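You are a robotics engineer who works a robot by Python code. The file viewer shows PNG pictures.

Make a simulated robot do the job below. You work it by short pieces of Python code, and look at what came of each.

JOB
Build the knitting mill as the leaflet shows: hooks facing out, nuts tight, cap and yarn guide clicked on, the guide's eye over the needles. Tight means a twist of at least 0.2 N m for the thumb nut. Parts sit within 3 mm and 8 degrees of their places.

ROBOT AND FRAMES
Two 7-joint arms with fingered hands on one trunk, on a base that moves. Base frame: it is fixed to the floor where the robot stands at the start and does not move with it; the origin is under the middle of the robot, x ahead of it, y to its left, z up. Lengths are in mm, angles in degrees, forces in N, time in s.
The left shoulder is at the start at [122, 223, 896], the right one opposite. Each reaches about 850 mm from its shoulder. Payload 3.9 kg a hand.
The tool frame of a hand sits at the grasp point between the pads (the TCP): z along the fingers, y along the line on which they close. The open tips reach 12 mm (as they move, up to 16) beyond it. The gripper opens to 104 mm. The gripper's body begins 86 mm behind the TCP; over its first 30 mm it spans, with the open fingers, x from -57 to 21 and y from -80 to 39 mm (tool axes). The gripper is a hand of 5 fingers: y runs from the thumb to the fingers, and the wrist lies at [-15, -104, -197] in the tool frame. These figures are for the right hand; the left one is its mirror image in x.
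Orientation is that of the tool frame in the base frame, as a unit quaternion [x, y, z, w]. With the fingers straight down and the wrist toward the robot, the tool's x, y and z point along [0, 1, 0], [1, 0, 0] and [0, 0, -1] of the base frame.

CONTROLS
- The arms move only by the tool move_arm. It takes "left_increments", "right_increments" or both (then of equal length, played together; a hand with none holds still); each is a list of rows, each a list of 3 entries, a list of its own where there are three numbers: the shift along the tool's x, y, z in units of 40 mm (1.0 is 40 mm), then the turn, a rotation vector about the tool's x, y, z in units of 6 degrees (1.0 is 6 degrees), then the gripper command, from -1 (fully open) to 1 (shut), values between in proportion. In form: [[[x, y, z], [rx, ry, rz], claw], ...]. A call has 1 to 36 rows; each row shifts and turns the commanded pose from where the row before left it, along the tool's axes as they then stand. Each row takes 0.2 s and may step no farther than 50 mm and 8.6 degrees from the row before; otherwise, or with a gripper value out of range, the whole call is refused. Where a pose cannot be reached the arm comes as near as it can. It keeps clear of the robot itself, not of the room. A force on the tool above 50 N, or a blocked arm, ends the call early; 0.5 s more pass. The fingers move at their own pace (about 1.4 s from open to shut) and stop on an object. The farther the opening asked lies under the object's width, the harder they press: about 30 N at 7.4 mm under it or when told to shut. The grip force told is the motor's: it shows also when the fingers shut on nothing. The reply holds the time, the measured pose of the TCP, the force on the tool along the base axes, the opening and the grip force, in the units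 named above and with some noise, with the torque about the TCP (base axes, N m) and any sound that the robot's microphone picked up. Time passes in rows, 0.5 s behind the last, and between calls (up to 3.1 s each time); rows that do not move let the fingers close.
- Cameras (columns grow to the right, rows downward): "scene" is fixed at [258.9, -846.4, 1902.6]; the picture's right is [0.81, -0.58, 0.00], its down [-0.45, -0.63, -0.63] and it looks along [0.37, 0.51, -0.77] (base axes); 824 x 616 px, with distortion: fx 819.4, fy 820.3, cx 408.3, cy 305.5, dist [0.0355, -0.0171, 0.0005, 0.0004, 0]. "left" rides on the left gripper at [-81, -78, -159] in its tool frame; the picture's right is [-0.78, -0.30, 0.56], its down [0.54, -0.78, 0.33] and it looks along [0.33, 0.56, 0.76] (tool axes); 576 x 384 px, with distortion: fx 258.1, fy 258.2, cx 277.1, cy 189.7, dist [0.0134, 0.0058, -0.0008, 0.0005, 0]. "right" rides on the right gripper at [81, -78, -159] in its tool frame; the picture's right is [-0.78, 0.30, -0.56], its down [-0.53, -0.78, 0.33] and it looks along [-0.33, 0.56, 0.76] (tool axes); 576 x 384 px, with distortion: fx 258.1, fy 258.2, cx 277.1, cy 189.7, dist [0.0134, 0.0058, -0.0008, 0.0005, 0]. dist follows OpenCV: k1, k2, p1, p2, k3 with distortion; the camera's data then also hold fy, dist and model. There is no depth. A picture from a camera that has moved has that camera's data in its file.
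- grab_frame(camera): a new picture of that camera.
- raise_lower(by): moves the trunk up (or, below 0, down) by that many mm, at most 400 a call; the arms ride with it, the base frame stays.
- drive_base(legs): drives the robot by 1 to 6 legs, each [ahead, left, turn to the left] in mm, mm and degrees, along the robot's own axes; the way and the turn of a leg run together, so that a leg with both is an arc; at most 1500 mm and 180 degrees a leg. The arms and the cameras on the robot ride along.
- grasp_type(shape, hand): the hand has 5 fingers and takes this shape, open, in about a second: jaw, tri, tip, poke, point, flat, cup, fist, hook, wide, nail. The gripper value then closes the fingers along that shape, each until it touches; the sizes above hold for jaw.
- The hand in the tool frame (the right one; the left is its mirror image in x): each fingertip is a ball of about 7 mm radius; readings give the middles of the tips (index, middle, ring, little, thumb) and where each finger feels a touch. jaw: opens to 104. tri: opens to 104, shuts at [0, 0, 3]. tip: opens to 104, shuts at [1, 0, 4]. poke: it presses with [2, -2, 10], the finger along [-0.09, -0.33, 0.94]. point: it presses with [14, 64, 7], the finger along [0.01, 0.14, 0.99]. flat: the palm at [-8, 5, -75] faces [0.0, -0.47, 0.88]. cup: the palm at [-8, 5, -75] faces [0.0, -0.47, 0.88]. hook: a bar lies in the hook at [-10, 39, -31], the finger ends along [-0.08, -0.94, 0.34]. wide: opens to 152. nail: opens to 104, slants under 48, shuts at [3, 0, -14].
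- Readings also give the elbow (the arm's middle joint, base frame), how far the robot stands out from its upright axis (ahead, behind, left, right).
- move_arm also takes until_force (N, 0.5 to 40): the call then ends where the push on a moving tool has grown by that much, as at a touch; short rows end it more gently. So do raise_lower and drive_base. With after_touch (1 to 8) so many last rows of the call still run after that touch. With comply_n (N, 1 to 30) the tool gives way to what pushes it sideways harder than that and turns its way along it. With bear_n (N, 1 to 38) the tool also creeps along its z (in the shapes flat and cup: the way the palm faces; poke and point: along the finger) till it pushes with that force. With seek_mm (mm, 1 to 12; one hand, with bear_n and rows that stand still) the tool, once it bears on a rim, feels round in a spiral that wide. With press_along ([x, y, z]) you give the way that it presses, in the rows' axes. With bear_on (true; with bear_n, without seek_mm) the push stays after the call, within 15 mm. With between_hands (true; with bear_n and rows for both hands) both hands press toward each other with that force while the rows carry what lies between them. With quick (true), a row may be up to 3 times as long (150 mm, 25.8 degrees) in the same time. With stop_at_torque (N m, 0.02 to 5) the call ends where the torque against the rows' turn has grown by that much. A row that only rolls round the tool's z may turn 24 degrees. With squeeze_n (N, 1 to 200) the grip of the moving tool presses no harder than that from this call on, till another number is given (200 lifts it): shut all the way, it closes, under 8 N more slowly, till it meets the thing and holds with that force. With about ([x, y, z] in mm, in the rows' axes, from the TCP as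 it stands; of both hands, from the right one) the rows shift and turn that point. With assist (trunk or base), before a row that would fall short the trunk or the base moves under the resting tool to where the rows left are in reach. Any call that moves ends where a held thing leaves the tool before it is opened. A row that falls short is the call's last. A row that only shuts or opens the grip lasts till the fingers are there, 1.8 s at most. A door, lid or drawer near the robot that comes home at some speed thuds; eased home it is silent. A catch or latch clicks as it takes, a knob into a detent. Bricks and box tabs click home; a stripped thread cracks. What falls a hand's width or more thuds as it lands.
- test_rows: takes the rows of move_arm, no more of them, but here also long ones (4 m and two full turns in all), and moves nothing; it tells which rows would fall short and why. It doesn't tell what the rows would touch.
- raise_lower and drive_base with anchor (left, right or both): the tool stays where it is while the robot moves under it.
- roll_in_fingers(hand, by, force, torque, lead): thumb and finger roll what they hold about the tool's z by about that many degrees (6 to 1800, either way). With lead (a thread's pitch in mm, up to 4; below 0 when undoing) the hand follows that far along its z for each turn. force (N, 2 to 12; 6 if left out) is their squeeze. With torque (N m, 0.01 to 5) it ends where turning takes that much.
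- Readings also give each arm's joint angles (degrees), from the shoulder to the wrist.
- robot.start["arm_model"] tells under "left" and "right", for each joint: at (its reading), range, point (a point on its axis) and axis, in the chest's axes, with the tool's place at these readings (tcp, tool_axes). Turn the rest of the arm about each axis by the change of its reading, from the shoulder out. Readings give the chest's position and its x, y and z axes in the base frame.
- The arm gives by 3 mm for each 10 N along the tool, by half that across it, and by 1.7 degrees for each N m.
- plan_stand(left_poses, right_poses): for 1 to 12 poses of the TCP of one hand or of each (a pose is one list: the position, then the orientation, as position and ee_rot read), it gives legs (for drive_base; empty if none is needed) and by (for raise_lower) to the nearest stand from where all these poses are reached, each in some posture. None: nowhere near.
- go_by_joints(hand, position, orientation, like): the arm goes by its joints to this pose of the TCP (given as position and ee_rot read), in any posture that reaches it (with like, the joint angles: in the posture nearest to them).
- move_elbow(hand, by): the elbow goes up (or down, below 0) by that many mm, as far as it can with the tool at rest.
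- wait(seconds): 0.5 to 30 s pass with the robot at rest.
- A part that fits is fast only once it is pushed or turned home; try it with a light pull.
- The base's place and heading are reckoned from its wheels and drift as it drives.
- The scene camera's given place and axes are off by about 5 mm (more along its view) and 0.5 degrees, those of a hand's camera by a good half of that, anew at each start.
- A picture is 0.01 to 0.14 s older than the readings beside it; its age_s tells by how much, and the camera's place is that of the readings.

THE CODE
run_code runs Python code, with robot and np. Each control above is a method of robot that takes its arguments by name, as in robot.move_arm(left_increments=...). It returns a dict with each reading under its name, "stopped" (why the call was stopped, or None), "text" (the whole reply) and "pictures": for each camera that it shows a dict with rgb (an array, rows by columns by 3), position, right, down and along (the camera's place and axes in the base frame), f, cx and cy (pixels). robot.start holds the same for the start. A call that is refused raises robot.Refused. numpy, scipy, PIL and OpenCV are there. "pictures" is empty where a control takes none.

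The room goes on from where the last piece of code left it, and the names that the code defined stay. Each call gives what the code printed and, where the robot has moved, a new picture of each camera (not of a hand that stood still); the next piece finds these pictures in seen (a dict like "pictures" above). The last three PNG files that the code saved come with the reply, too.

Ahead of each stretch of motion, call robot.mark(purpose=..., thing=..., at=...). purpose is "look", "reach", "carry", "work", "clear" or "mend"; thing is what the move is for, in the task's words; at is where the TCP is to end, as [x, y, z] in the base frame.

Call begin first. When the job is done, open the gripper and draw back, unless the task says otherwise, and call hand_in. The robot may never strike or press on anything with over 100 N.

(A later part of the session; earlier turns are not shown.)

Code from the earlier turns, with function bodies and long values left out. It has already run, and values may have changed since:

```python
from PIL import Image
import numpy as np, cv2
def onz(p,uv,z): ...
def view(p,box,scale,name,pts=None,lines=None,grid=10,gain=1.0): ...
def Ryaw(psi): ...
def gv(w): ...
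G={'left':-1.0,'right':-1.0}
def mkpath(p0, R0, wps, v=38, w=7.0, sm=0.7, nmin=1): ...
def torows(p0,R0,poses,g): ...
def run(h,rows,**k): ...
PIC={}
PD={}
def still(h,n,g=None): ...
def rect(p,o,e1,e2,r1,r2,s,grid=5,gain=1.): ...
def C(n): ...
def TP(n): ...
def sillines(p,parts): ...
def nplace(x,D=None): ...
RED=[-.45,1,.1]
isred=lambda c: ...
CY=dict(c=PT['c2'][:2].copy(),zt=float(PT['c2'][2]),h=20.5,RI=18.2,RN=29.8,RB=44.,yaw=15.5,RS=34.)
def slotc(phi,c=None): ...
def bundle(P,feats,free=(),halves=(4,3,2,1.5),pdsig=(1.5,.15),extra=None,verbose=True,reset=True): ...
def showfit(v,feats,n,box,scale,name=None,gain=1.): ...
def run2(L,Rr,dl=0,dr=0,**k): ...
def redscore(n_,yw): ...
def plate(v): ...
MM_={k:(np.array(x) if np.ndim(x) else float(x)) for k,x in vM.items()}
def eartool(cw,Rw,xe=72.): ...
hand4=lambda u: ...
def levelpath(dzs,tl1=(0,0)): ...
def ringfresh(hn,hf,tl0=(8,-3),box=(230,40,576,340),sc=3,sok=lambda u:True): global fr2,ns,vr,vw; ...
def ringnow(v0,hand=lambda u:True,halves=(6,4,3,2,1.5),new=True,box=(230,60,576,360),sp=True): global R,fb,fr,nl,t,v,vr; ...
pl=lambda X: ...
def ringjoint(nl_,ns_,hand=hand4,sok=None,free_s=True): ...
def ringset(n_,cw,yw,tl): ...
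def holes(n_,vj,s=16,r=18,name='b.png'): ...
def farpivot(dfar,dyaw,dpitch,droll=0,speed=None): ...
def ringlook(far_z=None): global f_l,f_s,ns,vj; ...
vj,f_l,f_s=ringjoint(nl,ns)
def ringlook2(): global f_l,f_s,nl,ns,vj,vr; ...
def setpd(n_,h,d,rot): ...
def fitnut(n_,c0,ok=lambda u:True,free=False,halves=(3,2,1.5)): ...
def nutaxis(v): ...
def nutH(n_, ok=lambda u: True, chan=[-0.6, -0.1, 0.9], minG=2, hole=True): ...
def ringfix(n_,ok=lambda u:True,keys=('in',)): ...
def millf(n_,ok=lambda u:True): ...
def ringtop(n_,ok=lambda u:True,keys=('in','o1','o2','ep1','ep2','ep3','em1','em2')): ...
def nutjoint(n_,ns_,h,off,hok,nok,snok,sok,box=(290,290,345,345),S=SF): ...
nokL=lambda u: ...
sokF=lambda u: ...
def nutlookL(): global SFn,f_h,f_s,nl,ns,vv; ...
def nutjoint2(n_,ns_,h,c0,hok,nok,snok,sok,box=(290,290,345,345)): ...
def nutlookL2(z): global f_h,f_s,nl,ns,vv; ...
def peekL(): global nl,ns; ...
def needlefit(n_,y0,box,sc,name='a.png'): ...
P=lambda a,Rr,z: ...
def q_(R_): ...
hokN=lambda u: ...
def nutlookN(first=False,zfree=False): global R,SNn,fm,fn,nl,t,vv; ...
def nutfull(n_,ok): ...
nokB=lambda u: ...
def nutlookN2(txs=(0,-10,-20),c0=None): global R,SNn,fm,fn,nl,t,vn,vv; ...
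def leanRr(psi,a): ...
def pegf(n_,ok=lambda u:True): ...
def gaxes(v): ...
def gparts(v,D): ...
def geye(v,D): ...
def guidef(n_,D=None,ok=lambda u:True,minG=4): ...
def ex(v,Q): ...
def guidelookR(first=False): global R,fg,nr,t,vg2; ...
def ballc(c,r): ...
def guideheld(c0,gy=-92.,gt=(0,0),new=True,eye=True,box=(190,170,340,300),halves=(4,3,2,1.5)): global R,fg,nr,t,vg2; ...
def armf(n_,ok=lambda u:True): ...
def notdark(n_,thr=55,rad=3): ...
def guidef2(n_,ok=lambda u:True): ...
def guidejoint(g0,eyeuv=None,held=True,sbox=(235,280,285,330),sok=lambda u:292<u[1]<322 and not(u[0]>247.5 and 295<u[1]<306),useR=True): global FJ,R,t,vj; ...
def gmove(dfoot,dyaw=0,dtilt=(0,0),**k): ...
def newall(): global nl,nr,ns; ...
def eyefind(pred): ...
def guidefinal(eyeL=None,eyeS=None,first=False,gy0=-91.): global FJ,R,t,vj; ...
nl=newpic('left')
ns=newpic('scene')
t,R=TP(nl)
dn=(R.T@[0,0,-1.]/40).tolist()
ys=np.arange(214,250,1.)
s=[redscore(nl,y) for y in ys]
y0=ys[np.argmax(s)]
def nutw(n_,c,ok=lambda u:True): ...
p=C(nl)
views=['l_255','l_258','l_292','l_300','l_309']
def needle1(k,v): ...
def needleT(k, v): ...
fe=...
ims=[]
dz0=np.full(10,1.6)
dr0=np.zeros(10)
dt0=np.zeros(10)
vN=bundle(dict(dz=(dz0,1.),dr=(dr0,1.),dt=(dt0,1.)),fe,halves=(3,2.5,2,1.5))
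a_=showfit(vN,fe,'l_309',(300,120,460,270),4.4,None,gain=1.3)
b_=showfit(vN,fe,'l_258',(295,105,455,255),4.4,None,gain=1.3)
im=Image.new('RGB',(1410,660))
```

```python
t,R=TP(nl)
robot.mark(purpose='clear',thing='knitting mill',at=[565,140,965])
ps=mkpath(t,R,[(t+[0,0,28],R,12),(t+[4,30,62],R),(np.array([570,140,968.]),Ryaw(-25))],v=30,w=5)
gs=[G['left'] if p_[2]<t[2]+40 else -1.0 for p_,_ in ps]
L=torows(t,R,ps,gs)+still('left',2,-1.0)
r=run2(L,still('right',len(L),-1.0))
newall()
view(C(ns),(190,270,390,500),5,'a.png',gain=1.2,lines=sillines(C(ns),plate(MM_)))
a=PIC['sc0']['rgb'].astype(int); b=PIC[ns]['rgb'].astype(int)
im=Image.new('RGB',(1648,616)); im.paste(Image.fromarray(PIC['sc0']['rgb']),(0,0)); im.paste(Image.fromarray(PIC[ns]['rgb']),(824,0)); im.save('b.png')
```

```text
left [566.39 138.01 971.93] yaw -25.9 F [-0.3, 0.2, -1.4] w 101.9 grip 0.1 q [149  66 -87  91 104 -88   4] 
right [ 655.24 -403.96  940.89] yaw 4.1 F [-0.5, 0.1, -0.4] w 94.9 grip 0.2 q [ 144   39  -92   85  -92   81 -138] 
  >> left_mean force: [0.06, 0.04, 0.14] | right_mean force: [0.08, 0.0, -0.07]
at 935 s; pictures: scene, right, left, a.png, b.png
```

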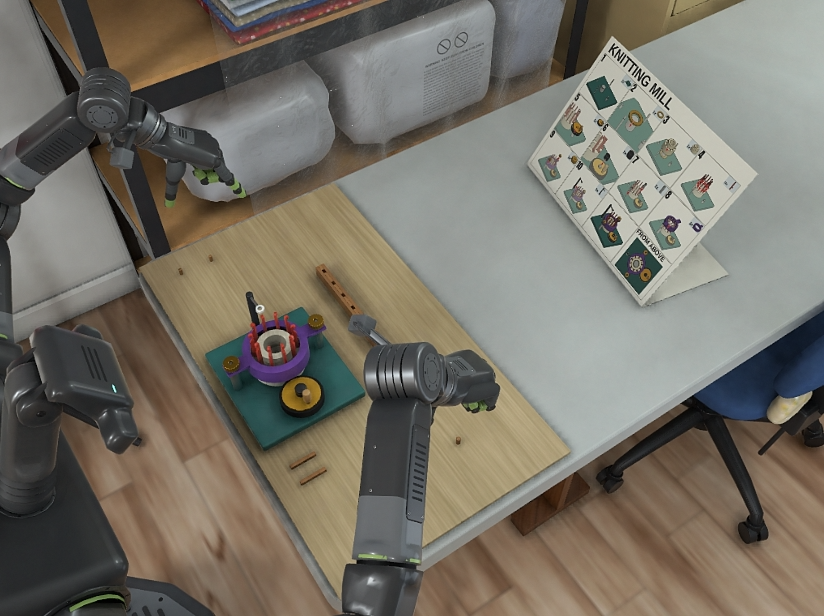

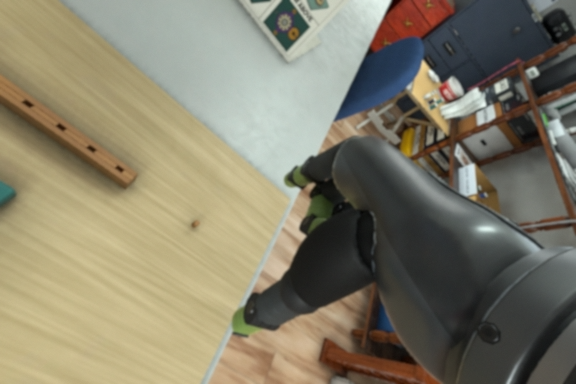

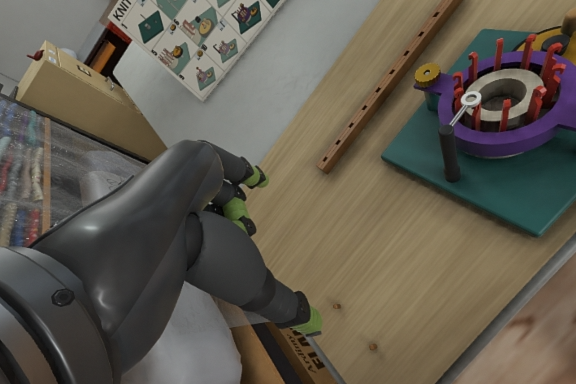

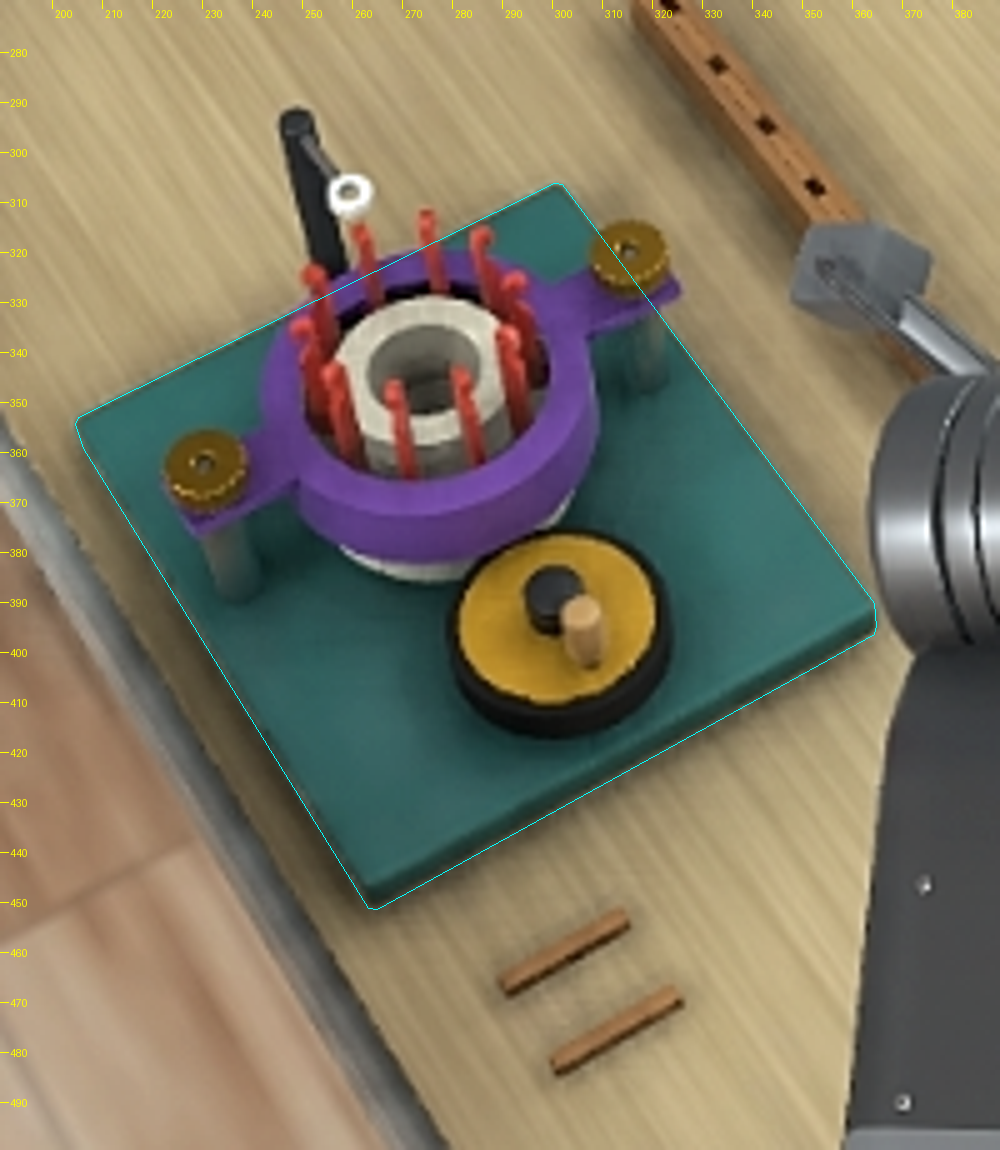

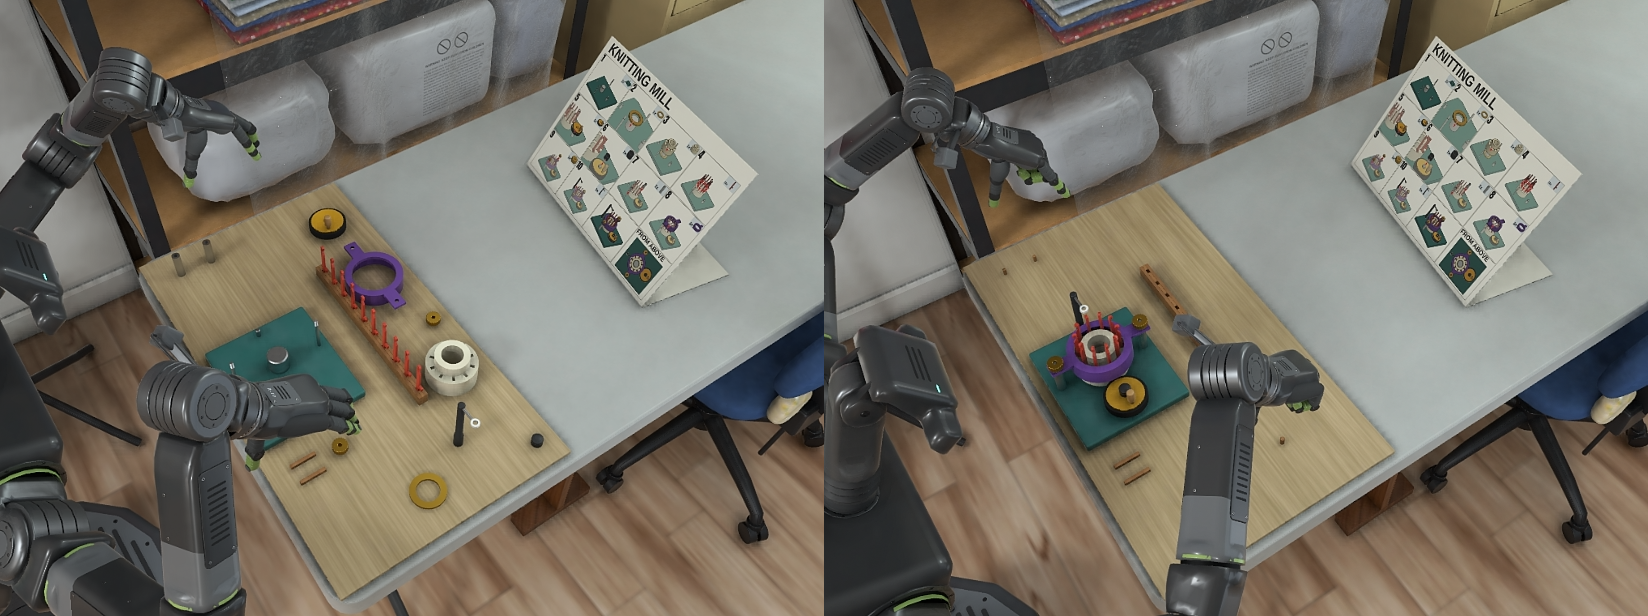

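Request:
hand_in()

```text
Handed in.
```

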